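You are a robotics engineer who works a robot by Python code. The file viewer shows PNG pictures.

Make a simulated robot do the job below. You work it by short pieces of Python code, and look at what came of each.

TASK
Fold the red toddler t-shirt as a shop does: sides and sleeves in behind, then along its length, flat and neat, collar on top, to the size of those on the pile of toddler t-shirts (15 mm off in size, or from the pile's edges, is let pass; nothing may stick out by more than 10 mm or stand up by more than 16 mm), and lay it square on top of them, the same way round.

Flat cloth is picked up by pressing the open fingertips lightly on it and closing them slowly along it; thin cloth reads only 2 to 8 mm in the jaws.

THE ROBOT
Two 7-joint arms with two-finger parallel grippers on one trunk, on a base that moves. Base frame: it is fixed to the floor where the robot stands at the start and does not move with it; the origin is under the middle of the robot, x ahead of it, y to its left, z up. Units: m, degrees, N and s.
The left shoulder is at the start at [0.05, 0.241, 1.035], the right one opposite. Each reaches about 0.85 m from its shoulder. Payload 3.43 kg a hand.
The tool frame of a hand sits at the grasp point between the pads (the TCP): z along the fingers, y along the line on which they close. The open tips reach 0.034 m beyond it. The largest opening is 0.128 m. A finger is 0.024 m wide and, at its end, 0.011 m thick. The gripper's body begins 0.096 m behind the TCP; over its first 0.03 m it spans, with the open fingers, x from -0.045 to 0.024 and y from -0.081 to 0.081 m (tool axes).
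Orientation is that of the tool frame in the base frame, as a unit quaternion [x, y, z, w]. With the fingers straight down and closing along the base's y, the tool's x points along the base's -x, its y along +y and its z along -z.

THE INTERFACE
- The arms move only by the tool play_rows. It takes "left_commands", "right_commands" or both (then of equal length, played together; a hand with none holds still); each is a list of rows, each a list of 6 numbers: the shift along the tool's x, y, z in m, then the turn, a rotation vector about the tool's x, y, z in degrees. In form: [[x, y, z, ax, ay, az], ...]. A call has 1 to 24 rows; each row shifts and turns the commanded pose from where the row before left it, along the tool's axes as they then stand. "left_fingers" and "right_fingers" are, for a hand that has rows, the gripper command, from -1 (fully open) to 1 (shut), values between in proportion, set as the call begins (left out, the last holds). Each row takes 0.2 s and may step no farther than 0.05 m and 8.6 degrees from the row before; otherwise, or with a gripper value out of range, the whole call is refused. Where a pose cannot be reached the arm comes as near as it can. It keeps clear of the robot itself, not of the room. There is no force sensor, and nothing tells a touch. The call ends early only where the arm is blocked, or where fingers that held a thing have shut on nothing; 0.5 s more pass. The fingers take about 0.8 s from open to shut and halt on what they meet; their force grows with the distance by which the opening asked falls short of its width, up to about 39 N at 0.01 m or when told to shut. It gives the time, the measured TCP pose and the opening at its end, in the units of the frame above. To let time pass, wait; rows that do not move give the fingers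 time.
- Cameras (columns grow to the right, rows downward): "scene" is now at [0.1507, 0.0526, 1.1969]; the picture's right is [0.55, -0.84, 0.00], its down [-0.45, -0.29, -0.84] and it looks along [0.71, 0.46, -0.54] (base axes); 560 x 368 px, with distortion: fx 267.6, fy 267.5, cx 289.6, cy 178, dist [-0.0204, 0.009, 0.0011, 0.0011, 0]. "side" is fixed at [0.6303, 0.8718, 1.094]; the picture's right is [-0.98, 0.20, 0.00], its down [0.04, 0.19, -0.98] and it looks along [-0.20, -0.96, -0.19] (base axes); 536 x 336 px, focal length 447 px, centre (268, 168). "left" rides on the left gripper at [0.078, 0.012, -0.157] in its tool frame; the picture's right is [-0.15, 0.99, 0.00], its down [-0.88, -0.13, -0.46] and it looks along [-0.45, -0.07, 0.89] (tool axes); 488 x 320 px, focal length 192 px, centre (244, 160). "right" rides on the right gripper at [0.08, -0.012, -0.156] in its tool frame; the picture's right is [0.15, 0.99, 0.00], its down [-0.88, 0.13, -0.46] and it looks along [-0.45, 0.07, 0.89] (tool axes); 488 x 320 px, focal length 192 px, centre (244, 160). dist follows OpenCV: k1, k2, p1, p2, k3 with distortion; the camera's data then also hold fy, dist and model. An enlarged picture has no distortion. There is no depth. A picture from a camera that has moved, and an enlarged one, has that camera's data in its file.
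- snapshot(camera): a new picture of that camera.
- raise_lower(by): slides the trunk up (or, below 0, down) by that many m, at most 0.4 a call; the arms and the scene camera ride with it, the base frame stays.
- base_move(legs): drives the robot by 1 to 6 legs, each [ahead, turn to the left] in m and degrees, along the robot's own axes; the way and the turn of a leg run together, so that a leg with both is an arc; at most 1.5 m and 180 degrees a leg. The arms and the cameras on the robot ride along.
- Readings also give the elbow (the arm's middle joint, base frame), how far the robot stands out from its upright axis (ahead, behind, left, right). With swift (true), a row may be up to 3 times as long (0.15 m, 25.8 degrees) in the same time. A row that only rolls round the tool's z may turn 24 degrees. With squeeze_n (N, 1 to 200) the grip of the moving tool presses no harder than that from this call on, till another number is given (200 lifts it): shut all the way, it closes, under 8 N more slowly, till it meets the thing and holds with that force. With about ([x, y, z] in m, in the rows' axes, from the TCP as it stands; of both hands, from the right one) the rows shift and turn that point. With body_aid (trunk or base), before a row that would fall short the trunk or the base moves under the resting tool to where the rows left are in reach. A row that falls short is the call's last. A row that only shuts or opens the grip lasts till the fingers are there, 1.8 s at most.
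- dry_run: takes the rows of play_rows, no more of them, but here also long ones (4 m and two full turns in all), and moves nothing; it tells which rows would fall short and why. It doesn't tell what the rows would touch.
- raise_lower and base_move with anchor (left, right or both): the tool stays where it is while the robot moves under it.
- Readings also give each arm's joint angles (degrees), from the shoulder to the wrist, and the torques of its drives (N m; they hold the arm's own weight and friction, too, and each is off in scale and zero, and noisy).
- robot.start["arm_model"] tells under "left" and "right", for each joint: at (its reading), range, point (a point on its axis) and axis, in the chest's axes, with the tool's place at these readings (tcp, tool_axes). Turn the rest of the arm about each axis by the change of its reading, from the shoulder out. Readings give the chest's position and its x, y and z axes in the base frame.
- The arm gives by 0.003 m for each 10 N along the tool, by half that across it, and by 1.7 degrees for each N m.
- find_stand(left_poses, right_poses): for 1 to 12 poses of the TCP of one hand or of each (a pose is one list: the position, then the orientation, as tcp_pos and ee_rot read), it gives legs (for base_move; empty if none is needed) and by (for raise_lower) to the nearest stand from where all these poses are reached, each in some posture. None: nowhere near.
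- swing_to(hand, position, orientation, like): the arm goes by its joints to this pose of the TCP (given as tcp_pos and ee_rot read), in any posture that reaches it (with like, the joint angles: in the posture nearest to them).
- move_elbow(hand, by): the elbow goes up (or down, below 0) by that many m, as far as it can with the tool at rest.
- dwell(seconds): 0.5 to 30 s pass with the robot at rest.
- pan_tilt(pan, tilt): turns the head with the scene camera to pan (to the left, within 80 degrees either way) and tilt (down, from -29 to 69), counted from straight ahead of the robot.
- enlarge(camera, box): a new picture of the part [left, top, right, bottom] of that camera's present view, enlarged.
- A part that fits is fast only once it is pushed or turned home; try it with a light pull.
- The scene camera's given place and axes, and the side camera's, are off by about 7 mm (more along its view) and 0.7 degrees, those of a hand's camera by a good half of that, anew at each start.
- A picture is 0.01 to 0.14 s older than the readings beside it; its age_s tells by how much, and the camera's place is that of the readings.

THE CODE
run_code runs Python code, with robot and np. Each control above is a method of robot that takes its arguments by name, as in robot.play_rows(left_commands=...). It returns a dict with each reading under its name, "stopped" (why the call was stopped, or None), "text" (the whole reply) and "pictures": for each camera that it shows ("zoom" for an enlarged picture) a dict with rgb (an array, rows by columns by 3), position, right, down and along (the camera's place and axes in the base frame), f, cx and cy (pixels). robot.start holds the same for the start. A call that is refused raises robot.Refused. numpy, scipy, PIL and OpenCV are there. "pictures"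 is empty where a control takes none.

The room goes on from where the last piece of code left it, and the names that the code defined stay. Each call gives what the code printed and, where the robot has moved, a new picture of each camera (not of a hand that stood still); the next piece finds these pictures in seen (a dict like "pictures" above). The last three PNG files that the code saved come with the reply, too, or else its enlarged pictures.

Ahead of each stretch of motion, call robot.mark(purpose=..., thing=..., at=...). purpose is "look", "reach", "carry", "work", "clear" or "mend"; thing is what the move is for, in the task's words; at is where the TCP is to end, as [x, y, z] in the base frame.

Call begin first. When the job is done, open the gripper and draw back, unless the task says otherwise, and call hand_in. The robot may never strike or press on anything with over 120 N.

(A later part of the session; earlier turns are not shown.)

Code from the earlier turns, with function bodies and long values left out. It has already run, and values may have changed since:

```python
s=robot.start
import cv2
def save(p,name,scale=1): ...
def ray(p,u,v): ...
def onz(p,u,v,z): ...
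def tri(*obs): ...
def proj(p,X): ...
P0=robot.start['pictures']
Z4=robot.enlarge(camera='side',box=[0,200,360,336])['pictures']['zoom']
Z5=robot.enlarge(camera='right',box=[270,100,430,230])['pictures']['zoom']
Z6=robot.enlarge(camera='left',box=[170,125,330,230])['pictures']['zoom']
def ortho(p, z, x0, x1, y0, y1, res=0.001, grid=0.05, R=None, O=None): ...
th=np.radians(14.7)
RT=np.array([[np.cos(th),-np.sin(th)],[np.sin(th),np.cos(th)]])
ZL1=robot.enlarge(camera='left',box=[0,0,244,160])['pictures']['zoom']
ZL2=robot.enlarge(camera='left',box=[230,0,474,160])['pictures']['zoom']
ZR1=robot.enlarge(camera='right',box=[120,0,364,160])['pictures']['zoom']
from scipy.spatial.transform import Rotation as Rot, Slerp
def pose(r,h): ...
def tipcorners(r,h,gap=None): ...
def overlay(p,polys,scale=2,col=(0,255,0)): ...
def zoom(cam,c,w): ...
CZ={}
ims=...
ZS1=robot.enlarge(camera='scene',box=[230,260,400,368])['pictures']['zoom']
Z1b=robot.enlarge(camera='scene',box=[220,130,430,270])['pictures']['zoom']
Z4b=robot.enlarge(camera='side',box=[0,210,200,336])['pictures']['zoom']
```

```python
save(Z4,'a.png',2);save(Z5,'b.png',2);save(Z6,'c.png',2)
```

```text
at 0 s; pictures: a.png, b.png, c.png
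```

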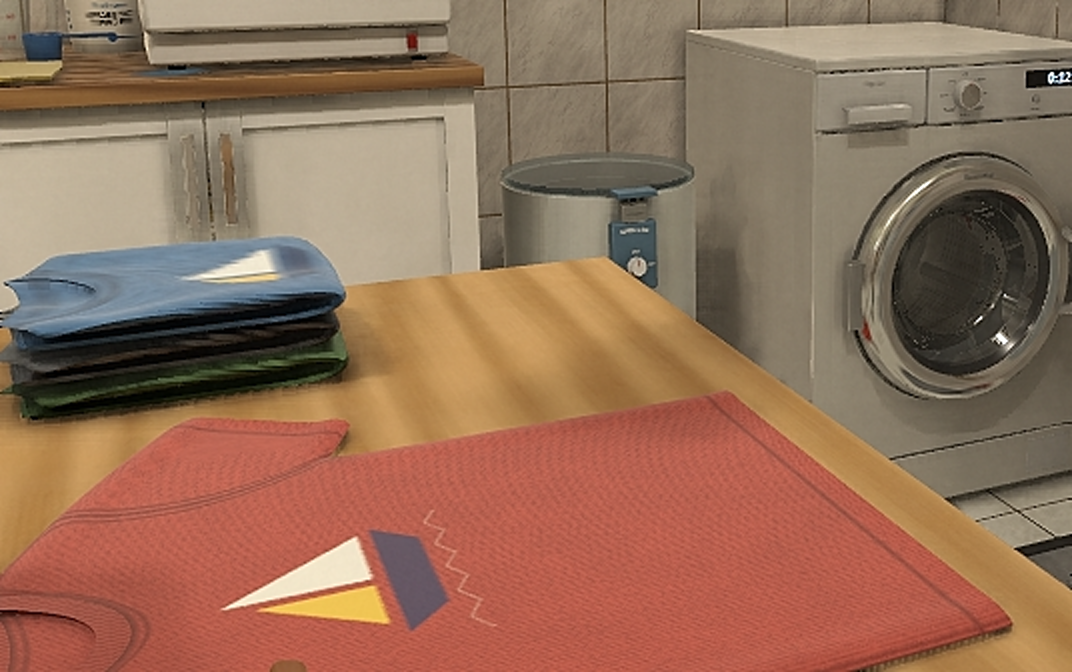

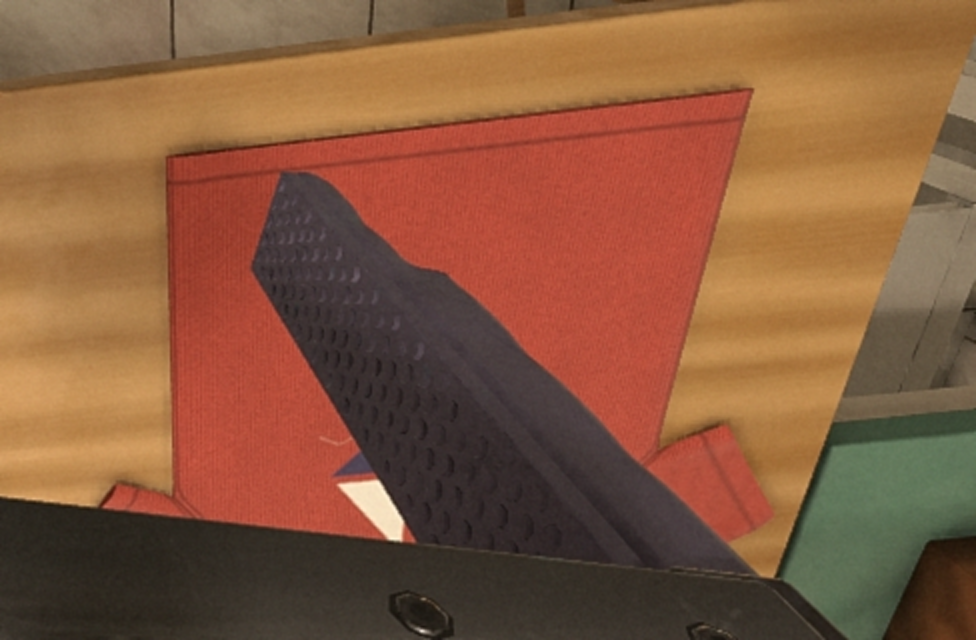

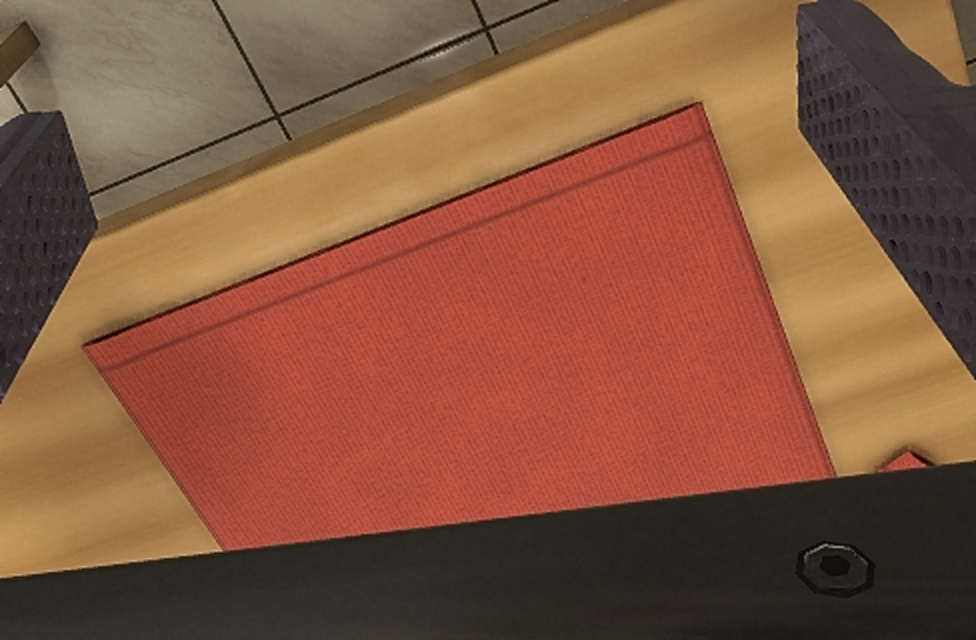

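```python
from scipy.optimize import least_squares
CAMS=['scene','side','left','right']
def corr(p,c):
    q=dict(p);M=np.stack([p['right'],p['down'],p['along']],1).astype(float)
    U,_,Vt=np.linalg.svd(M);M=U@Vt
    q['position']=np.array(p['position'])+M@c[:3]
    M2=M@Rot.from_rotvec(c[3:6]).as_matrix()
    q['right'],q['down'],q['along']=M2.T
    return q
def h2(u,v): return ((u+.5)/2-.5,(v+.5)/2-.5)
def tp(r,h,x,y,z=.034):
    p,R=pose(r,h);return p+R.apply([x,y,z])
g=0.064;w=0.0115
KNOWN=[] # cam,pic,uv,X,sigma_px
for cam,key,uv,h,x,y in [('left',('left',0),(237,113),'left',-w,-g),('left',('left',0),(274,229),'left',w,-g),('left',('left',1),(189,117),'left',-w,g),('left',('left',1),(189,241),'left',w,g),
  ('right',('right',0),(267,47),'right',-w,-g),('right',('right',0),(269,177),'right',w,-g),('right',('right',1),(250,45),'right',-w,g),('right',('right',1),(214,167),'right',w,g),
  ('scene',('scene','left',1),(237,243),'left',w,g),('scene',('scene','left',1),(336,206),'left',-w,g),('scene',('scene','right',1),(308,275),'right',w,g),('scene',('scene','left',0),(199,250),'left',w,-g),
  ('side',('side','left',0),(251,172),'left',-w,-g),('side',('side','left',0),(337,173),'left',w,-g),('side',('side','right',0),(259,163),'right',-w,-g),('side',('side','right',0),(322,163),'right',w,-g)]:
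    KNOWN.append((cam,CZ[key],uv,tp(s,h,x,y),4.0))
FLOOR=[('left',ZL1,h2(*q)) for q in [(295,259),(163,335),(42,408),(423,426),(295,487),(555,354),(703,279),(860,200),(790,440),(653,502),(935,374),(524,562)]]
FLOOR+=[('left',ZL2,h2(*q)) for q in [(110,110),(297,14),(174,298)]]+[('left',Z6,h2(277,117)),('left',Z6,h2(486,29))]
FLOOR+=[('right',ZR1,h2(*q)) for q in [(285,146),(104,172),(468,118),(658,90),(852,62),(325,338),(491,317),(661,295),(836,272),(161,360)]]
FLOOR+=[('scene',ZS1,h2(*q)) for q in [(261,157),(584,251),(941,353),(121,469),(494,601)]]
FI=[]
for cam,p,uv in FLOOR:
    X=onz(p,*uv,0)[:2]@RT; FI.append(np.round((X-[0.18,0.12])/0.26))
TIE={'hemR':[('scene',Z1b,h2(823,708)),('side',Z4,h2(730,393)),('right',Z5,h2(167,157)),('left',Z6,h2(83,346))],
 'hemL':[('scene',Z1b,h2(59,525)),('side',Z4,h2(1012,625)),('right',Z5,h2(752,89)),('left',Z6,h2(701,102))],
 'slvLlo':[('scene',Z1b,h2(193,241)),('right',Z5,h2(724,424)),('left',Z6,h2(911,451))],
 'slvLhi':[('scene',Z1b,h2(171,161)),('right',Z5,h2(774,516))],
 'pitR':[('scene',Z1b,h2(850,345)),('side',Z4b,h2(594,287)),('right',Z5,h2(173,496))],
 'slvRlo':[('scene',Z1b,h2(930,373)),('side',Z4b,h2(626,229)),('right',Z5,h2(116,484))],
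 'mast':[('scene',Z1b,h2(571,226)),('side',Z4b,h2(393,561))],
 'sailR':[('scene',Z1b,h2(637,303)),('side',Z4b,h2(640,428)),('right',Z5,h2(335,483))],
 'hullR':[('scene',Z1b,h2(640,311)),('side',Z4b,h2(661,418)),('right',Z5,h2(332,477))],
 'sailL':[('scene',Z1b,h2(470,273)),('side',Z4b,h2(699,586))],
 'waveR':[('scene',Z1b,h2(650,349)),('side',Z4b,h2(777,381)),('right',Z5,h2(320,437))]}
def bundle():
    names=list(TIE);X0=np.concatenate([tri(*[(p,*uv) for c,p,uv in TIE[n]])[0] for n in names])
    def f(x):
        C={c:x[6*i:6*i+6] for i,c in enumerate(CAMS)};gx=x[24:28];zc=x[28];P=x[29:].reshape(-1,3);r=[]
        for c in CAMS:
            k=1 if c in('scene','side') else .6
            r+=list(C[c][:3]/(np.array([.006,.006,.01])*k))+list(C[c][3:]/np.radians(.6*k))
        for c,p,uv,X,sg in KNOWN: r+=list((proj(corr(p,C[c]),X)[0]-uv)/sg)
        R=np.array([[np.cos(gx[2]),-np.sin(gx[2])],[np.sin(gx[2]),np.cos(gx[2])]])
        for (c,p,uv),ij in zip(FLOOR,FI):
            X=np.r_[R@(gx[:2]+ij*gx[3]),0];r+=list((proj(corr(p,C[c]),X)[0]-uv)/1.0)
        for n,X in zip(names,P):
            for c,p,uv in TIE[n]: r+=list((proj(corr(p,C[c]),X)[0]-uv)/1.0)
            if n not in('slvRlo',): r.append((X[2]-zc)/.002)
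        return np.array(r)
    x0=np.r_[np.zeros(24),.18,.12,th,.26,.805,X0]
    R=least_squares(f,x0,loss='soft_l1',x_scale=.01)
    x=R.x;print('rms',np.sqrt(np.mean(R.fun**2)),np.abs(R.fun).max());print(R.fun[24:24+2*len(KNOWN)].round(1))
    C={c:x[6*i:6*i+6] for i,c in enumerate(CAMS)}
    for c in CAMS: print(c,C[c][:3],np.degrees(C[c][3:]))
    print('grid',x[24:26],np.degrees(x[26]),x[27],'zc',x[28], 'sd',np.sqrt(np.linalg.inv(R.jac.T@R.jac)[28,28]))
    for n,X in zip(names,x[29:].reshape(-1,3)): print(n,X,X[:2]@RT)
    return C
CAL=bundle()
```

```text
rms 6.372768368513891 34.194704559244286
[ 13.4  28.   -4.8 -29.1   0.2  29.9  -0.2 -31.5   0.5  34.2  -0.  -30.1 -14.1  31.1   4.1 -28.6   0.5   0.3   0.4   0.4   0.3  -0.6  -0.1  -0.4   1.    0.1
   0.2  -0.3  -0.1   0.5  -0.4   0.5]
scene [ 0.0009 -0.0059  0.0016] [ 0.2316  0.1311 -0.343 ]
side [ 0.0029 -0.0031  0.0044] [-0.302  -0.4085 -0.2897]
left [-0.0014 -0.0012 -0.0054] [-0.0766  0.9166  0.5586]
right [0.0014 0.0062 0.0005] [-0.6754 -0.1034  0.129 ]
grid [0.1973 0.1183] 15.151736773631848 0.2611572203620686 zc 0.8069597262087876 sd 0.0015818826778511413
hemR [0.5171 0.102  0.8072] [ 0.5261 -0.0325]
hemL [0.4398 0.3902 0.8053] [0.5244 0.2658]
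slvLlo [0.6376 0.4825 0.8068] [0.7392 0.3049]
slvLhi [0.7001 0.5507 0.8069] [0.8169 0.355 ]
pitR [0.7394 0.1607 0.8064] [ 0.756  -0.0321]
slvRlo [0.7346 0.1221 0.8088] [ 0.7415 -0.0683]
mast [0.7624 0.3207 0.8078] [0.8188 0.1167]
sailR [0.7145 0.2602 0.8071] [0.7571 0.0704]
hullR [0.7095 0.2562 0.8074] [0.7513 0.0678]
sailL [0.6918 0.3437 0.8069] [0.7564 0.1569]
waveR [0.6812 0.2389 0.8074] [0.7195 0.0583]
at 0 s; pictures: none, as the robot has not moved
```

```python
lst=[('left',w,-g),('left',-w,-g),('left',w,g),('left',-w,g),('right',w,-g),('right',-w,-g),('right',w,g),('right',-w,g)]
for i,(h,x,y) in enumerate(lst):
    c,p,uv,X,sg=KNOWN[i];KNOWN[i]=(c,p,uv,tp(s,h,x,y),sg)
CAL=bundle()
```

```text
rms 0.7063108484645424 2.7177471566852773
[ 0.4  0.3  0.5 -0.  -0.4 -0.6  0.  -0.6  0.9 -0.2  0.3 -0.1 -0.9  0.3 -1.5 -0.4  0.3  0.   0.3  0.1  0.5 -1.4 -0.4 -0.8  1.  -0.1 -0.  -0.5  0.1  0.3 -0.2
  0.4]
scene [ 0.0015 -0.0057  0.0019] [ 0.2083  0.0433 -0.2952]
side [ 0.     -0.0013  0.0009] [-0.2491 -0.2234 -0.4174]
left [ 0.0001 -0.0018 -0.0011] [-0.0485  0.9254  0.5459]
right [-0.0013  0.0072  0.0046] [-0.6134  0.2027  0.0675]
grid [0.1987 0.1196] 15.200557658859745 0.26022250950733444 zc 0.80495720012141 sd 0.0015475586938192873
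hemR [0.5187 0.1029 0.8045] [ 0.5278 -0.0321]
hemL [0.4404 0.3912 0.8034] [0.5252 0.2666]
slvLlo [0.6375 0.4831 0.8052] [0.7392 0.3055]
slvLhi [0.7009 0.5524 0.8051] [0.8181 0.3564]
pitR [0.7405 0.1615 0.8044] [ 0.7572 -0.0317]
slvRlo [0.7356 0.1227 0.8069] [ 0.7426 -0.068 ]
mast [0.764  0.322  0.8058] [0.8207 0.1176]
sailR [0.7157 0.2611 0.8051] [0.7586 0.0709]
hullR [0.7108 0.2571 0.8054] [0.7528 0.0683]
sailL [0.6932 0.345  0.805 ] [0.7581 0.1578]
waveR [0.6824 0.2397 0.8054] [0.7208 0.0587]
at 0 s; pictures: none, as the robot has not moved
```

```python
th=np.radians(15.2);RT=np.array([[np.cos(th),-np.sin(th)],[np.sin(th),np.cos(th)]])
R3=Rot.from_euler('z',th)
def T(X): return R3.inv().apply(X)      # base -> table axes (u,v,z)
def Bf(U): return R3.apply(U)
def cp(cam,p): return corr(p,CAL[cam])
def orthoT(cam,p,z,u0,u1,v0,v1,res=0.001,grid=0.05): return ortho(cp(cam,p),z,u0,u1,v0,v1,res,grid,R=RT,O=np.zeros(2))
for n,q in dict(hemL=(59,525),hemR=(823,708),pitL=(265,242),pitR=(850,345),sLlo=(193,241),sLhi=(171,161),sRlo=(930,373),sRhi=(1032,304),shL=(382,142),shR=(811,208),nL=(520,133),nR=(685,157),nmid=(600,158),tabFL=(243,63)).items():
    print(n,T(onz(cp('scene',Z1b),*h2(*q),0.804 if n!='tabFL' else .8)))
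print('tab near R',T(onz(cp('side',Z4),*h2(607,257),.8)),'near L',T(onz(cp('left',ZL2),*h2(366,433),.8)))
ZP=robot.enlarge(camera='scene',box=[420,150,535,232])['pictures']['zoom']
ZQ=robot.enlarge(camera='side',box=[0,180,128,260])['pictures']['zoom']
save(ZP,'a.png',2);save(ZQ,'b.png',2)
save(orthoT('scene',P0['scene'],.8,.4,1.05,-.45,.45),'c.png')
```

```text
hemL [0.5271 0.2617 0.804 ]
hemR [ 0.5291 -0.0375  0.804 ]
pitL [0.7562 0.2637 0.804 ]
pitR [ 0.7578 -0.0385  0.804 ]
sLlo [0.7449 0.3007 0.804 ]
sLhi [0.8233 0.3503 0.804 ]
sRlo [ 0.7464 -0.075   0.804 ]
sRhi [ 0.8234 -0.1244  0.804 ]
shL [0.8861 0.2393 0.804 ]
shR [ 0.887  -0.0129  0.804 ]
nL [0.9244 0.1626 0.804 ]
nR [0.9253 0.0621 0.804 ]
nmid [0.9079 0.11   0.804 ]
tabFL [0.9733 0.3668 0.8   ]
tab near R [ 0.4831 -0.3919  0.8   ] near L [0.483  0.3677 0.8   ]
at 0 s; pictures: a.png, b.png, c.png
```

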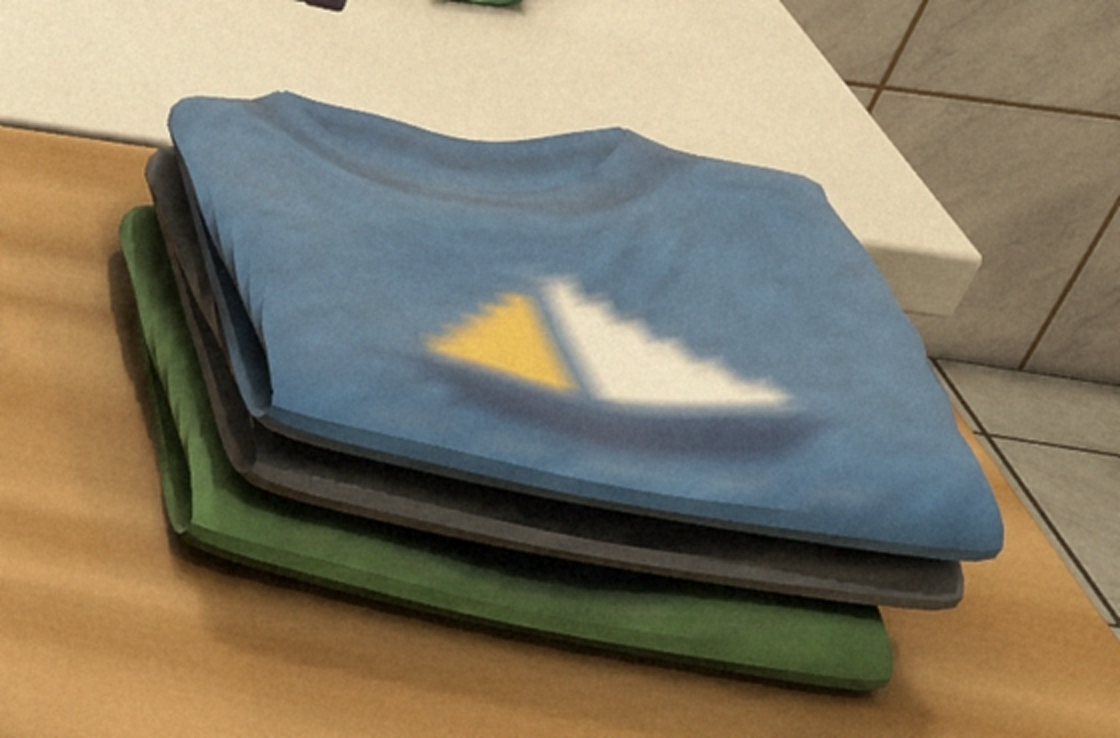

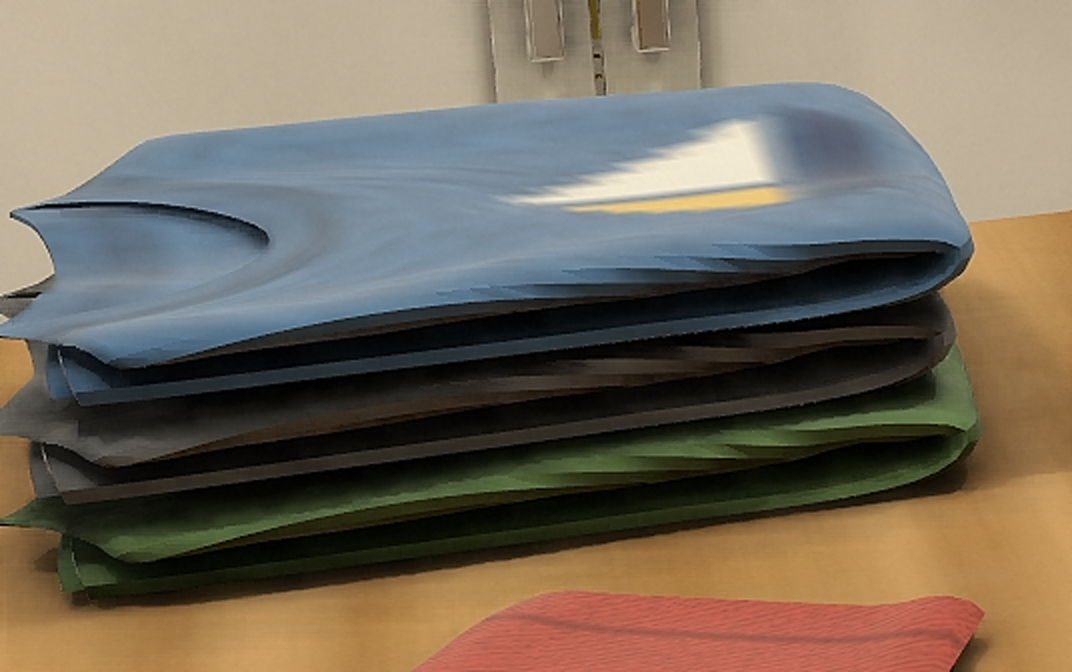

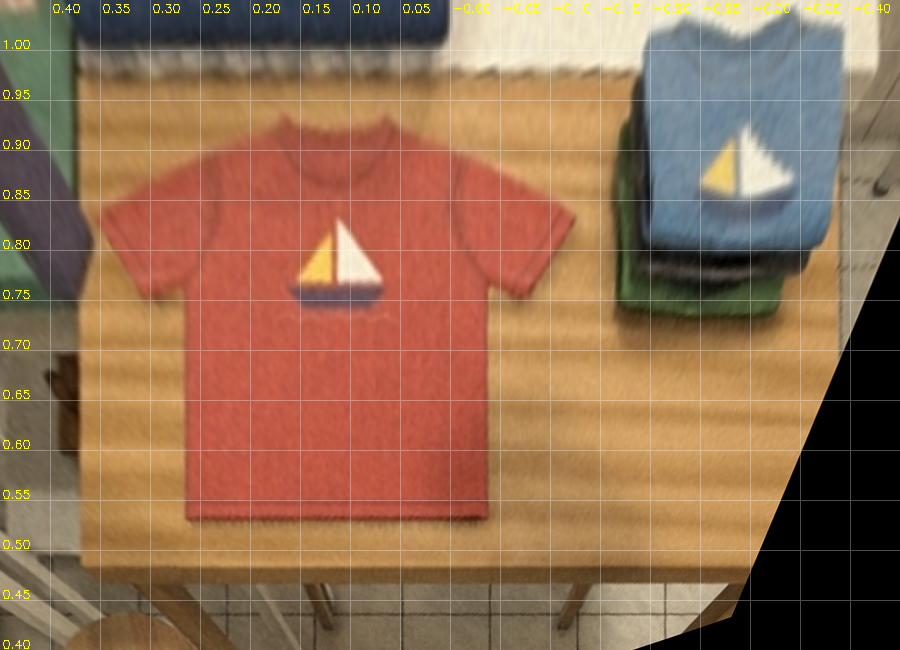

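```python
a=cp('scene',ZP);b=cp('side',ZQ)
for n,q1,q2 in [('hornR',(624,127),(10,215)),('hornL',(285,92),(-8,333)),('nearL',(266,408),(972,245)),('mast',(545,272),(497,201)),('sailR',(797,402),(755,120)),('sailL',(420,345),(785,203)),('farR',(815,182),(150,140)),('farL',(175,103),(125,366)),('nearR',(1002,540),(860,90)),('greenNL',(185,530),(978,435)),('greenFL',(125,215),(128,560)),('greyNL',(248,468),(950,335))]:
    X,e=tri((a,*h2(*q1)),(b,*h2(*q2)));print(n,T(X),np.round(e,4))
print('green NR',T(onz(a,*h2(890,680),.81)),'grey NR',T(onz(a,*h2(963,597),.83)),'blue NR',T(onz(a,*h2(1002,550),.85)))
sc=cp('scene',P0['scene'])
print('box',T(onz(sc,*h2(741,303),.8)),T(onz(sc,*h2(538,279),.8)))
for q in[(778,104),(522,94)]:
    o,d=ray(sc,*h2(*q));o=T(o);d=T(d);print([o+d*(u-o[0])/d[0] for u in(.98,1.0,1.02)])
save(orthoT('scene',ZP,.855,.68,.98,-.40,-.10,res=.0004,grid=.02),'a.png')
```

```text
hornR [ 0.9209 -0.2948  0.8548] [0.0001 0.0001]
hornL [ 0.9184 -0.2033  0.8525] [0.0002 0.0002]
nearL [ 0.7274 -0.1694  0.856 ] [0.0006 0.0006]
mast [ 0.8205 -0.2513  0.8563] [0.0008 0.0008]
sailR [ 0.7614 -0.2903  0.861 ] [0.0004 0.0004]
sailL [ 0.7624 -0.2086  0.8602] [0.0002 0.0002]
farR [ 0.8935 -0.3345  0.8592] [0.0007 0.0007]
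farL [ 0.8934 -0.1681  0.8537] [0.0015 0.0015]
nearR [ 0.7314 -0.3268  0.8541] [0.003 0.003]
greenNL [ 0.7295 -0.1627  0.8141] [0.0005 0.0005]
greenFL [ 0.8961 -0.1655  0.8127] [0.0007 0.0007]
greyNL [ 0.7327 -0.1723  0.8347] [0.0009 0.0009]
green NR [ 0.7256 -0.3184  0.81  ] grey NR [ 0.7365 -0.329   0.83  ] blue NR [ 0.7282 -0.3259  0.85  ]
box [1.0156 0.0021 0.8   ] [0.9977 0.3609 0.8   ]
[array([0.98  , 0.0013, 1.11  ]), array([1.    , 0.0011, 1.1078]), array([1.02  , 0.0008, 1.1056])]
[array([0.98  , 0.368 , 1.1083]), array([1.    , 0.3768, 1.106 ]), array([1.02  , 0.3855, 1.1037])]
at 0 s; pictures: a.png
```

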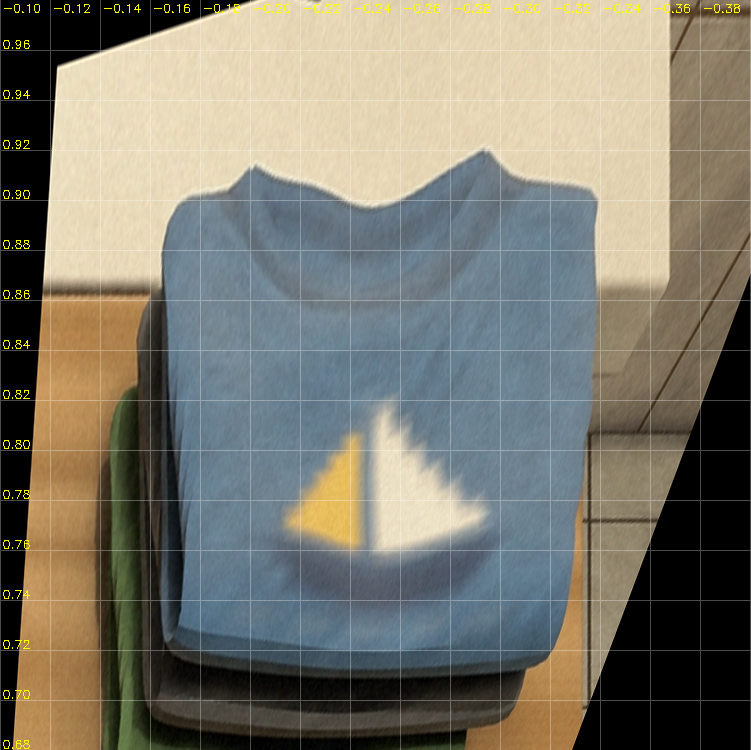

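```python
TIP=0.034
def ori(yaw=0,lu=0,lv=0):
    """table-frame tool orientation. yaw 0: closing along v, camera toward robot. lu>0: fingers point forward (+u); lv>0: fingers point left (+v)"""
    return Rot.from_euler('x',lv,degrees=True)*Rot.from_euler('y',-lu,degrees=True)*Rot.from_euler('z',yaw,degrees=True)*Rot.from_quat([0,1,0,0])
def tipT(u,v,z,R):
    "table-frame fingertip point -> base-frame TCP pose"
    return Bf(np.array([u,v,z])-R.apply([0,0,TIP])),R3*R
def emu(P,stand,dz=0):
    "pose as seen from a stand (u,v,heading deg in table frame), put in the start frame"
    Rs=R3*Rot.from_euler('z',stand[2],degrees=True);o=Bf([stand[0],stand[1],dz])
    return Rs.inv().apply(P[0]-o),Rs.inv()*P[1]
def torows(P0_,Ps):
    rows=[];p,R=P0_
    for q,S in Ps:
        rows.append([float(x) for x in np.r_[R.inv().apply(q-p),np.degrees((R.inv()*S).as_rotvec())]]);p,R=q,S
    return rows
def dry(L,Rr,stand=None,dz=0,cur=None):
    cur=cur or {h:pose(s,h) for h in('left','right')}
    kw={}
    for h,Ps in(('left',L),('right',Rr)):
        if Ps: kw[h+'_commands']=torows(cur[h],[emu(P,stand,dz) if stand else P for P in Ps])
    r=robot.dry_run(**kw);return r
vc=0.035
def both(u,z,lu,vl,vr): return tipT(u,vl,z,ori(-90,lu)),tipT(u,vr,z,ori(90,lu))
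seq=[both(.545,.85,0,.245,-.02),both(.545,.80,0,.245,-.02),both(.53,1.0,0,.21,-.055),both(.46,1.20,0,vc+.133,vc-.133),both(.46,1.13,0,vc+.133,vc-.133),both(.65,.98,0,vc+.133,vc-.133),both(.825,.81,0,vc+.133,vc-.133)]
for dz in(0,.1):
    r=dry([a for a,b in seq],[b for a,b in seq],(0.21,0.035,0),dz)
    print(dz,r['text']);
print(r.keys())
```

```text
0 left hand would fall short: row 1, 2, 3, 4, 5, 6, 7 (row 1: joint 1, 7 at its end (1 is at the shoulder); short by 0.075 m and 30.0 degrees; another posture of the arm reaches the last pose; with body_aid the robot looks for a place from which the rows are in reach)
right hand would fall short: row 4 (row 4: joint 1, 6 at its end (1 is at the shoulder); short by 0.008 m and 0.0 degrees; another posture of the arm reaches the last pose; with body_aid the robot looks for a place from which the rows are in reach)
0.1 left hand would fall short: row 1, 2, 3, 4, 5, 6, 7 (row 1: joint 1, 7 at its end (1 is at the shoulder); short by 0.109 m and 31.0 degrees; another posture of the arm reaches the last pose; with body_aid the robot looks for a place from which the rows are in reach)
dict_keys(['stopped', 'text', 'left hand would fall short', 'pictures'])
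at 0 s; pictures: scene, side
```

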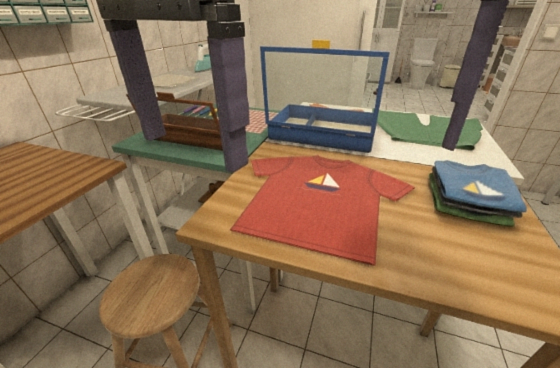

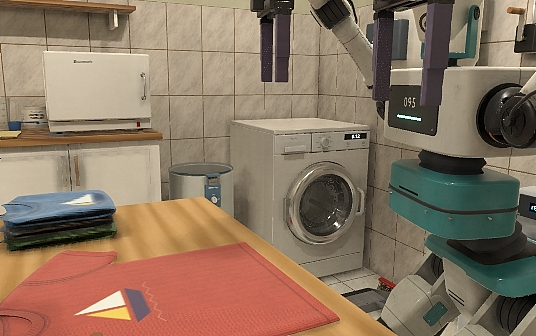

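```python
AM=s['arm_model']
def fk(h,q):
    m=AM[h];R=np.eye(3);t=np.zeros(3);pts=[];axs=[]
    for i in range(7):
        a=np.array(m['axis'][i],float);a/=np.linalg.norm(a);p=np.array(m['point'][i])
        pts.append(R@p+t);axs.append(R@a)
        Ri=Rot.from_rotvec(a*np.radians(q[i]-m['at'][i])).as_matrix()
        t=R@(p-Ri@p)+t;R=R@Ri
    return R@np.array(m['tcp'])+t,R@np.array(m['tool_axes']).T,np.array(pts),np.array(axs)
for h in('left','right'):
    p,R,pts,axs=fk(h,np.zeros(7));print(h,p);print(R);print(np.hstack([pts,axs]))
```

```text
left [ 0.0501  0.241  -0.8461]
[[-1.     -0.     -0.    ]
 [-0.0001  1.      0.    ]
 [ 0.      0.     -1.    ]]
[[ 0.05    0.1767  0.      0.     -1.      0.    ]
 [ 0.05    0.2411  0.      1.      0.      0.0001]
 [ 0.05    0.2411 -0.093  -0.0001 -0.0001  1.    ]
 [ 0.07    0.241  -0.31   -0.     -1.     -0.0001]
 [ 0.05    0.2411 -0.406  -0.     -0.      1.    ]
 [ 0.0501  0.241  -0.6101  0.     -1.     -0.0001]
 [ 0.0501  0.241  -0.6651  0.     -0.      1.    ]]
right [ 0.0499 -0.2412 -0.846 ]
[[-1.      0.0001 -0.0001]
 [ 0.0001  1.      0.    ]
 [ 0.      0.     -1.    ]]
[[ 0.05   -0.1768  0.      0.     -1.      0.    ]
 [ 0.05   -0.2412  0.     -1.      0.      0.0001]
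 [ 0.05   -0.2411 -0.093  -0.0001  0.     -1.    ]
 [ 0.07   -0.2412 -0.31   -0.0001 -1.     -0.    ]
 [ 0.05   -0.2412 -0.406  -0.0001  0.0001 -1.    ]
 [ 0.0499 -0.2412 -0.61   -0.0001 -1.     -0.0001]
 [ 0.0499 -0.2412 -0.665  -0.0001  0.     -1.    ]]
at 0 s; pictures: none, as the robot has not moved
```

```python
LIM=np.array(AM['left']['range'])
SG={'left':1,'right':-1}
def wrap(a,lo): return (a-lo)%360+lo
def ikall(h,p,R,psis=np.arange(-180,180,5.)):
    "p,R in chest frame. psi: 0 elbow up, + outward"
    sg=SG[h];S=np.array([.05,sg*.2411,0]);Rm=R.as_matrix();W=p-Rm[:,2]*.236;d=W-S;D=np.linalg.norm(d)
    a=np.hypot(.02,.31);b=np.hypot(.02,.30)
    c=(D*D-a*a-b*b)/(2*a*b)
    if abs(c)>1: return []
    q4=np.arccos(c)+np.arctan2(.02,.31)+np.arctan2(.02,.30)
    R4=Rot.from_euler('y',-q4).as_matrix();E0=np.array([.02,0,-.31]);W0=E0+R4@np.array([-.02,0,-.30])
    def fr(w,e):
        x=w/np.linalg.norm(w);y=e-x*(e@x);y/=np.linalg.norm(y);return np.stack([x,y,np.cross(x,y)],1)
    F0=fr(W0,E0);n=d/D;up=np.array([0,0,1.])-n*n[2];up/=np.linalg.norm(up);out=sg*np.cross(up,n);res=[]
    for psi in psis:
        e=np.cos(np.radians(psi))*up+np.sin(np.radians(psi))*out
        Rs=fr(n,e)@F0.T;A=np.degrees(Rot.from_matrix(Rs).as_euler('YXZ'))
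        Rw=(Rs@R4).T@Rm@np.diag([-1,1,-1.]);Bq=np.degrees(Rot.from_matrix(Rw).as_euler('ZYZ'))
        for bs in(0,1):
            A2=A if bs==0 else np.array([A[0]+180,180-A[1],A[2]+180])
            for bw in(0,1):
                B2=Bq if bw==0 else np.array([Bq[0]+180,-Bq[1],Bq[2]+180])
                q=np.array([wrap(-A2[0],-128),wrap(sg*A2[1],-118),wrap(sg*A2[2],-180),np.degrees(q4),wrap(sg*B2[0],-180),-B2[1],wrap(sg*B2[2],-180)])
                m=min((q-LIM[:,0]).min(),(LIM[:,1]-q).min())
                res.append(dict(psi=psi,br=(bs,bw),q=q,m=m,E=S+Rs@E0,W=W))
    return res
import warnings;warnings.filterwarnings('ignore')
for h in('left','right'):
    p,R=pose(s,h);r=ikall(h,p-[0,0,1.0348],R);b=min(r,key=lambda x:np.abs(x['q']-s[h+'_joint angles']).max());print(h,b['psi'],b['br'],b['q'].round(0))
def summ(h,P,stand,dz=0,marg=5):
    p,R=emu(P,stand,dz);r=ikall(h,p-[0,0,1.0348],R,np.arange(-20,170,10.))
    if not r: return 'OUT'
    o='q4=%3.0f W=%s '%(r[0]['q'][3],r[0]['W'].round(2))
    for br in[(0,0),(0,1),(1,0),(1,1)]:
        ps=[int(x['psi']) for x in r if x['br']==br and x['m']>marg]
        if ps:o+=' %s:%d..%d%s'%(br,min(ps),max(ps),'' if len(ps)==(max(ps)-min(ps))//10+1 else '*')
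    return o
st1=(0.21,0.035,0);stL=(.24,.035,10);stR=(.24,.035,-10);st2=(.05,.035,0);st3=(.29,-.12,-12)
plan=[('pick',st1,*both(.545,.8,0,.245,-.02)),('hang',st1,*both(.46,1.2,0,vc+.133,vc-.133)),('lay',st1,*both(.825,.81,0,vc+.133,vc-.133)),
('Lpick',stL,tipT(.545,vc+.22,.8,ori(0)),tipT(.80,vc+.135,.8,ori(0))),('Lplace',stL,tipT(.545,vc-.055,.82,ori(0)),tipT(.80,vc+.025,.82,ori(0))),
('Rpick',stR,tipT(.80,vc-.135,.8,ori(0)),tipT(.545,vc-.22,.8,ori(0))),('Rplace',stR,tipT(.80,vc-.025,.82,ori(0)),tipT(.545,vc+.055,.82,ori(0))),
('hem',(.24,.035,0),*both(.825,.8,0,vc+.062,vc-.062)),('hemplace',st2,*both(.47,.82,45,vc+.062,vc-.062)),('clamp',st2,*both(.478,.81,55,vc+.062,vc-.062)),
('hang2',st3,*both(.72,1.07,0,-.188,-.312)),('final',st3,*both(.885,.875,0,-.188,-.312))]
for dz in(0,.1):
    print('dz',dz)
    for n,st,L,Rr in plan:
        print('%-9s L'%n,summ('left',L,st,dz));print('          R',summ('right',Rr,st,dz))
```

```text
left 60.0 (1, 1) [  -1.  137.   32.  103.  -37.  100. -147.]
right 45.0 (0, 0) [ 142.    2. -114.   57.  144. -104.   51.]
dz 0
pick      L q4=131 W=[0.34 0.21 0.04]  (0, 0):60..100 (0, 1):60..100 (1, 0):50..70 (1, 1):50..70
          R q4=119 W=[ 0.34 -0.05  0.04]  (0, 0):20..100 (0, 1):20..30
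hang      L q4= 81 W=[0.25 0.13 0.44] 
          R q4= 81 W=[ 0.25 -0.13  0.44] 
lay       L q4= 46 W=[0.61 0.13 0.05]  (0, 0):40..130 (0, 1):40..130
          R q4= 46 W=[ 0.61 -0.13  0.05]  (0, 0):40..130 (0, 1):40..130
Lpick     L q4=129 W=[0.34 0.16 0.04]  (0, 0):50..100 (0, 1):50..100 (1, 0):60..70 (1, 1):60..70
          R q4= 34 W=[0.57 0.04 0.04]  (0, 0):40..140 (0, 1):40..140
Lplace    L q4= 99 W=[ 0.29 -0.11  0.06]  (0, 0):30..100 (0, 1):30..100
          R q4= 65 W=[ 0.56 -0.07  0.06]  (0, 0):40..110 (0, 1):40..110
Rpick     L q4= 34 W=[ 0.57 -0.04  0.04]  (0, 0):40..140 (0, 1):40..140
          R q4=129 W=[ 0.34 -0.16  0.04]  (0, 0):50..100 (0, 1):50..100 (1, 0):60..70 (1, 1):60..70
Rplace    L q4= 65 W=[0.56 0.07 0.06]  (0, 0):40..110 (0, 1):40..110
          R q4= 99 W=[0.29 0.11 0.06]  (0, 0):30..100 (0, 1):30..100
hem       L q4= 52 W=[0.58 0.06 0.04]  (0, 0):40..120 (0, 1):40..120
          R q4= 52 W=[ 0.58 -0.06  0.04]  (0, 0):40..120 (0, 1):40..120
hemplace  L q4=138 W=[ 0.23  0.06 -0.02]  (0, 0):10..90 (0, 1):10..90
          R q4=138 W=[ 0.23 -0.06 -0.02]  (0, 0):10..90 (0, 1):10..90
clamp     L q4=140 W=[ 0.21  0.06 -0.07] 
          R q4=140 W=[ 0.21 -0.06 -0.07] 
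hang2     L q4= 64 W=[0.43 0.02 0.31]  (0, 0):30..70 (0, 1):20..70
          R q4= 67 W=[ 0.46 -0.1   0.31]  (0, 0):30..70 (0, 1):30..70
final     L q4= 40 W=[0.6  0.06 0.11]  (0, 0):40..110 (0, 1):40..110
          R q4= 18 W=[ 0.62 -0.06  0.11]  (0, 0):40..160 (0, 1):40..150
dz 0.1
pick      L q4=130 W=[ 0.34  0.21 -0.06]  (0, 0):60..110 (0, 1):60..110 (1, 0):50..50 (1, 1):50..50
          R q4=118 W=[ 0.34 -0.05 -0.06]  (0, 0):30..120
hang      L q4=105 W=[0.25 0.13 0.34]  (0, 0):50..70 (0, 1):50..60
          R q4=105 W=[ 0.25 -0.13  0.34]  (0, 0):50..70 (0, 1):50..60
lay       L q4= 46 W=[ 0.61  0.13 -0.05]  (0, 0):40..160 (0, 1):40..150
          R q4= 46 W=[ 0.61 -0.13 -0.05]  (0, 0):40..160 (0, 1):40..150
Lpick     L q4=128 W=[ 0.34  0.16 -0.06]  (0, 0):50..110 (0, 1):50..110
          R q4= 32 W=[ 0.57  0.04 -0.06]  (0, 0):40..140 (0, 1):40..140
Lplace    L q4= 99 W=[ 0.29 -0.11 -0.04]  (0, 0):50..120 (0, 1):50..120
          R q4= 65 W=[ 0.56 -0.07 -0.04]  (0, 0):40..130 (0, 1):40..130
Rpick     L q4= 32 W=[ 0.57 -0.04 -0.06]  (0, 0):40..140 (0, 1):40..140
          R q4=128 W=[ 0.34 -0.16 -0.06]  (0, 0):50..110 (0, 1):50..110
Rplace    L q4= 65 W=[ 0.56  0.07 -0.04]  (0, 0):40..130 (0, 1):40..130
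          R q4= 99 W=[ 0.29  0.11 -0.04]  (0, 0):50..120 (0, 1):50..120
hem       L q4= 51 W=[ 0.58  0.06 -0.06]  (0, 0):40..160 (0, 1):40..150
          R q4= 51 W=[ 0.58 -0.06 -0.06]  (0, 0):40..160 (0, 1):40..150
hemplace  L q4=133 W=[ 0.23  0.06 -0.12]  (0, 0):30..160 (0, 1):30..90
          R q4=133 W=[ 0.23 -0.06 -0.12]  (0, 0):30..160 (0, 1):30..90
clamp     L q4=130 W=[ 0.21  0.06 -0.17]  (0, 0):50..160 (0, 1):50..160*
          R q4=130 W=[ 0.21 -0.06 -0.17]  (0, 0):50..160 (0, 1):50..160*
hang2     L q4= 82 W=[0.43 0.02 0.21]  (0, 0):30..90 (0, 1):20..60
          R q4= 84 W=[ 0.46 -0.1   0.21]  (0, 0):30..90 (0, 1):30..90
final     L q4= 46 W=[0.6  0.06 0.01]  (0, 0):40..140 (0, 1):40..140
          R q4= 31 W=[ 0.62 -0.06  0.01]  (0, 0):40..160 (0, 1):40..150
at 0 s; pictures: none, as the robot has not moved
```

```python
def pick(h,P,stand,dz,br,psi):
    p,R=emu(P,stand,dz);r=[x for x in ikall(h,p-[0,0,1.0348],R,[psi]) if x['br']==br];return r[0] if r else None
for br in[(0,0),(0,1)]:
    print(br)
    for n,st,L,Rr in plan: print('%-9s'%n,pick('left',L,st,.11,br,70)['q'].round(0),pick('right',Rr,st,.11,(0,0),70)['q'].round(0))
q0=np.array(s['left_joint angles'])
for br in[(0,0),(0,1)]:
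  for z in(.95,):
    for psi in(70,90):
        q1=pick('left',tipT(.545,.245,z,ori(-90)),st1,.11,br,psi)['q'];print(br,psi,q1.round(0))
        print(np.array([np.r_[fk('left',q0+(q1-q0)*t)[0],fk('left',q0+(q1-q0)*t)[1][:,2],fk('left',q0+(q1-q0)*t)[2][3]] for t in np.linspace(0,1,7)]).round(2))
```

```text
(0, 0)
pick      [ 107.   51. -125.  130.   84.  -66.  -13.] [ 100.   20. -115.  118.   89.  -67.    6.]
hang      [ 145.   36.  -85.  107.  145. -108.   -8.] [ 145.   36.  -85.  107.  145. -108.   -8.]
lay       [  91.   10. -111.   45.  106.  -76.  -57.] [  91.   10. -111.   45.  106.  -76.  -57.]
Lpick     [ 104.   42. -121.  127.   85.  -66.   74.] [  88.  -13. -112.   31.  107.  -78.   53.]
Lplace    [ 100.  -10. -107.   99.   97.  -70.   96.] [  95.   11. -111.   65.  104.  -74.   61.]
Rpick     [  88.  -13. -112.   31.  107.  -78.   53.] [ 104.   42. -121.  127.   85.  -66.   74.]
Rplace    [  95.   11. -111.   65.  104.  -74.   61.] [ 100.  -10. -107.   99.   97.  -70.   96.]
hem       [  91.    5. -111.   50.  105.  -75.  -47.] [  91.    5. -111.   50.  105.  -75.  -47.]
hemplace  [  94.   13. -125.  132.   33.  -91.   42.] [  94.   13. -125.  132.   33.  -91.   42.]
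clamp     [  88.    8. -131.  129.   20. -100.   47.] [  88.    8. -131.  129.   20. -100.   47.]
hang2     [122.  14. -97.  83. 120. -95.  -9.] [ 124.   23. -102.   85.  121.  -95.  -42.]
final     [  98.    3. -109.   46.  108.  -82.  -37.] [  95.   -3. -109.   31.  109.  -85.  -70.]
(0, 1)
pick      [ 107.   51. -125.  130.  -96.   66.  167.] [ 100.   20. -115.  118.   89.  -67.    6.]
hang      [145.  36. -85. 107. -35. 108. 172.] [ 145.   36.  -85.  107.  145. -108.   -8.]
lay       [  91.   10. -111.   45.  -74.   76.  123.] [  91.   10. -111.   45.  106.  -76.  -57.]
Lpick     [ 104.   42. -121.  127.  -95.   66. -106.] [  88.  -13. -112.   31.  107.  -78.   53.]
Lplace    [ 100.  -10. -107.   99.  -83.   70.  -84.] [  95.   11. -111.   65.  104.  -74.   61.]
Rpick     [  88.  -13. -112.   31.  -73.   78. -127.] [ 104.   42. -121.  127.   85.  -66.   74.]
Rplace    [  95.   11. -111.   65.  -76.   74. -119.] [ 100.  -10. -107.   99.   97.  -70.   96.]
hem       [  91.    5. -111.   50.  -75.   75.  133.] [  91.    5. -111.   50.  105.  -75.  -47.]
hemplace  [  94.   13. -125.  132. -147.   91. -138.] [  94.   13. -125.  132.   33.  -91.   42.]
clamp     [  88.    8. -131.  129. -160.  100. -133.] [  88.    8. -131.  129.   20. -100.   47.]
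hang2     [122.  14. -97.  83. -60.  95. 171.] [ 124.   23. -102.   85.  121.  -95.  -42.]
final     [  98.    3. -109.   46.  -72.   82.  143.] [  95.   -3. -109.   31.  109.  -85.  -70.]
(0, 0) 70 [ 132.   52. -121.  130.  112.  -78.  -22.]
[[ 0.32  0.3   0.06 -0.   -0.01 -1.    0.08  0.45  0.23]
 [ 0.35  0.25  0.11  0.29 -0.73 -0.62  0.01  0.5   0.16]
 [ 0.41  0.28  0.21  0.54 -0.83  0.12  0.    0.54  0.08]
 [ 0.49  0.32  0.21  0.74 -0.54  0.39  0.05  0.55  0.02]
 [ 0.55  0.25  0.09  0.86 -0.51  0.01  0.12  0.54  0.  ]
 [ 0.49  0.15 -0.07  0.57 -0.52 -0.64  0.19  0.52  0.05]
 [ 0.34  0.21 -0.16 -0.    0.   -1.    0.21  0.48  0.13]]
(0, 0) 90 [102.  57. -87. 130. 104. -96. -17.]
[[ 0.32  0.3   0.06 -0.   -0.01 -1.    0.08  0.45  0.23]
 [ 0.37  0.23  0.12  0.31 -0.71 -0.63  0.03  0.5   0.17]
 [ 0.43  0.27  0.22  0.59 -0.8   0.09  0.01  0.53  0.09]
 [ 0.5   0.35  0.21  0.83 -0.43  0.34  0.04  0.55  0.03]
 [ 0.56  0.31  0.08  0.95 -0.31 -0.07  0.1   0.55 -0.01]
 [ 0.5   0.21 -0.08  0.62 -0.39 -0.69  0.17  0.53 -0.  ]
 [ 0.34  0.21 -0.16 -0.    0.   -1.    0.23  0.49  0.04]]
(0, 1) 70 [ 132.   52. -121.  130.  -68.   78.  158.]
[[ 0.32  0.3   0.06 -0.   -0.01 -1.    0.08  0.45  0.23]
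 [ 0.31  0.38  0.03  0.1  -0.19 -0.98  0.01  0.5   0.16]
 [ 0.31  0.39 -0.03  0.14 -0.38 -0.91  0.    0.54  0.08]
 [ 0.33  0.33 -0.09  0.08 -0.51 -0.85  0.05  0.55  0.02]
 [ 0.35  0.25 -0.12 -0.02 -0.5  -0.86  0.12  0.54  0.  ]
 [ 0.34  0.2  -0.14 -0.07 -0.32 -0.95  0.19  0.52  0.05]
 [ 0.34  0.21 -0.16  0.   -0.   -1.    0.21  0.48  0.13]]
(0, 1) 90 [102.  57. -87. 130. -76.  96. 163.]
[[ 0.32  0.3   0.06 -0.   -0.01 -1.    0.08  0.45  0.23]
 [ 0.31  0.37  0.03  0.06 -0.12 -0.99  0.03  0.5   0.17]
 [ 0.3   0.4  -0.03  0.06 -0.26 -0.96  0.01  0.53  0.09]
 [ 0.31  0.37 -0.09  0.02 -0.35 -0.94  0.04  0.55  0.03]
 [ 0.33  0.31 -0.13 -0.04 -0.35 -0.93  0.1   0.55 -0.01]
 [ 0.33  0.24 -0.15 -0.07 -0.23 -0.97  0.17  0.53 -0.  ]
 [ 0.34  0.21 -0.16  0.   -0.   -1.    0.23  0.49  0.04]]
at 0 s; pictures: none, as the robot has not moved
```

```python
def show(r):
    print('stopped',r['stopped'],'t',r.get('time_s'))
    for h in('left','right'):
        p,R=pose(r,h);z=R.apply([0,0,1]);print(h,'tip',T(p+z*TIP),'dir',T(z).round(3),'gap',r[h+'_finger_gap'],'q',r[h+'_joint angles'])
    c=T(r['chest position']);ax=T(r['chest axes'][0]);print('chest',c,'heading',np.degrees(np.arctan2(ax[1],ax[0])).round(1))
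robot.mark(purpose='reach',thing='hem of the red toddler t-shirt',at=[float(x) for x in tipT(.545,.245,.86,ori(-90))[0]])
r=robot.raise_lower(by=0.11)
r=robot.base_move(legs=[[0.203,20]]);print(r['text'])
r=robot.pan_tilt(pan=0,tilt=52);show(r)
```

```text
time_s: 4.0
left_tcp_pos: [0.3965, 0.4301, 1.2092]
left_ee_rot: [-0.181, 0.983, -0.003, 0.0]
left_finger_gap: 0.1281
left_joint angles: [-2.5, 135.3, 34.3, 103.0, -37.7, 100.9, -145.9]
left_joint torques: [4.84, 7.84, 4.51, -4.16, 0.08, -0.15, -0.08]
left_elbow: [0.11, 0.486, 1.372]
right_tcp_pos: [0.6161, 0.1786, 1.2347]
right_ee_rot: [-0.18, 0.984, 0.001, 0.0]
right_finger_gap: 0.1281
right_joint angles: [140.8, 1.9, -111.9, 56.8, 142.1, -104.3, 51.6]
right_joint torques: [11.63, 4.23, 2.05, -5.98, 0.22, -0.05, -0.05]
right_elbow: [0.517, -0.091, 1.381]
trunk travel left (down, up): [-0.316, 0.085]
robot x, y, heading: [0.1971, 0.0362, 21.1]
stands out: [0.49, 0.28, 0.52, 0.31]
chest position: [0.199, 0.0367, 1.1451]
chest axes: [[0.9344, 0.3563, 0.0002], [-0.3563, 0.9344, 0.0001], [-0.0001, -0.0002, 1.0]]
head pan, tilt: [33.1, 32.4]
stopped None t 5.4
left tip [0.4957 0.3111 1.1751] dir [-0.002 -0.006 -1.   ] gap 0.1281 q [-2.5, 135.3, 34.3, 102.9, -37.7, 101.0, -146.0]
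right tip [0.6418 0.0111 1.2007] dir [ 0.     0.002 -1.   ] gap 0.1281 q [140.9, 1.9, -111.9, 56.8, 142.1, -104.3, 51.6]
chest [ 0.2022 -0.0167  1.1451] heading 5.7
at 5 s; pictures: scene, right, left, side
```

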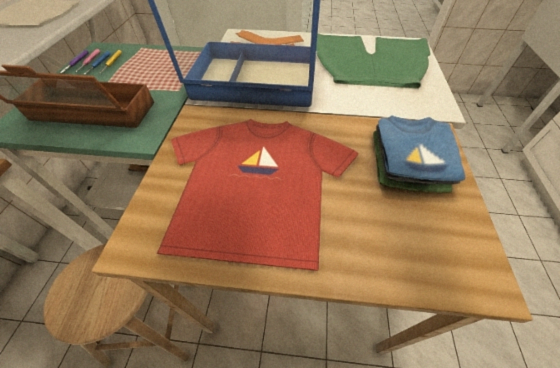

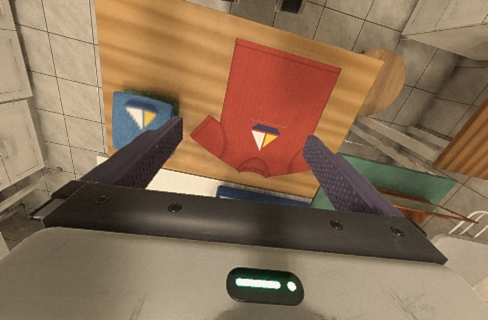

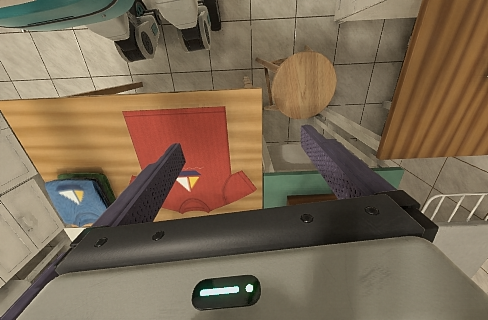

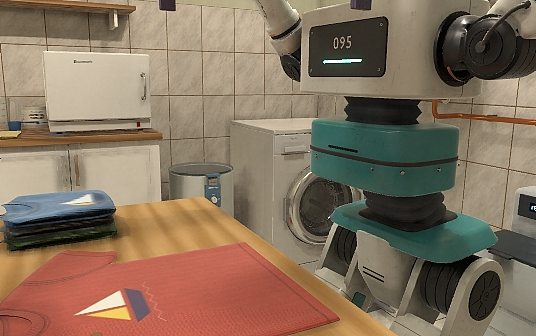

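```python
r1=r;P1=dict(seen)
def zoomT(cam,pts,margin=8,pic=None):
    p=cp(cam,pic or robot.snapshot(camera=cam)['pictures'][cam])
    uv=proj(p,Bf(np.array(pts,float)));H,W=p['rgb'].shape[:2]
    lo=uv.min(0)-margin;hi=uv.max(0)+margin;c=(lo+hi)/2
    w=min(W,max(hi[0]-lo[0],(hi[1]-lo[1])*W/H))
    return zoom(cam,c,int(w))
def rect(u0,u1,v0,v1,z): return [[u0,v0,z],[u0,v1,z],[u1,v1,z],[u1,v0,z]]
S1={c:zoomT(c,rect(.51,.94,-.13,.36,.804),2,P1[c]) for c in('scene','right','left')}
Q1={c:zoomT(c,rect(.71,.93,-.345,-.155,.855),4,P1[c]) for c in('scene','right','left')}
save(np.hstack([orthoT(c,S1[c],.804,.46,.96,-.15,.38,res=.001) for c in S1]),'a.png')
save(np.hstack([orthoT(c,Q1[c],.855,.69,.95,-.37,-.13,res=.0005,grid=.02) for c in Q1]),'b.png')
```

```text
at 5 s; pictures: a.png, b.png
```

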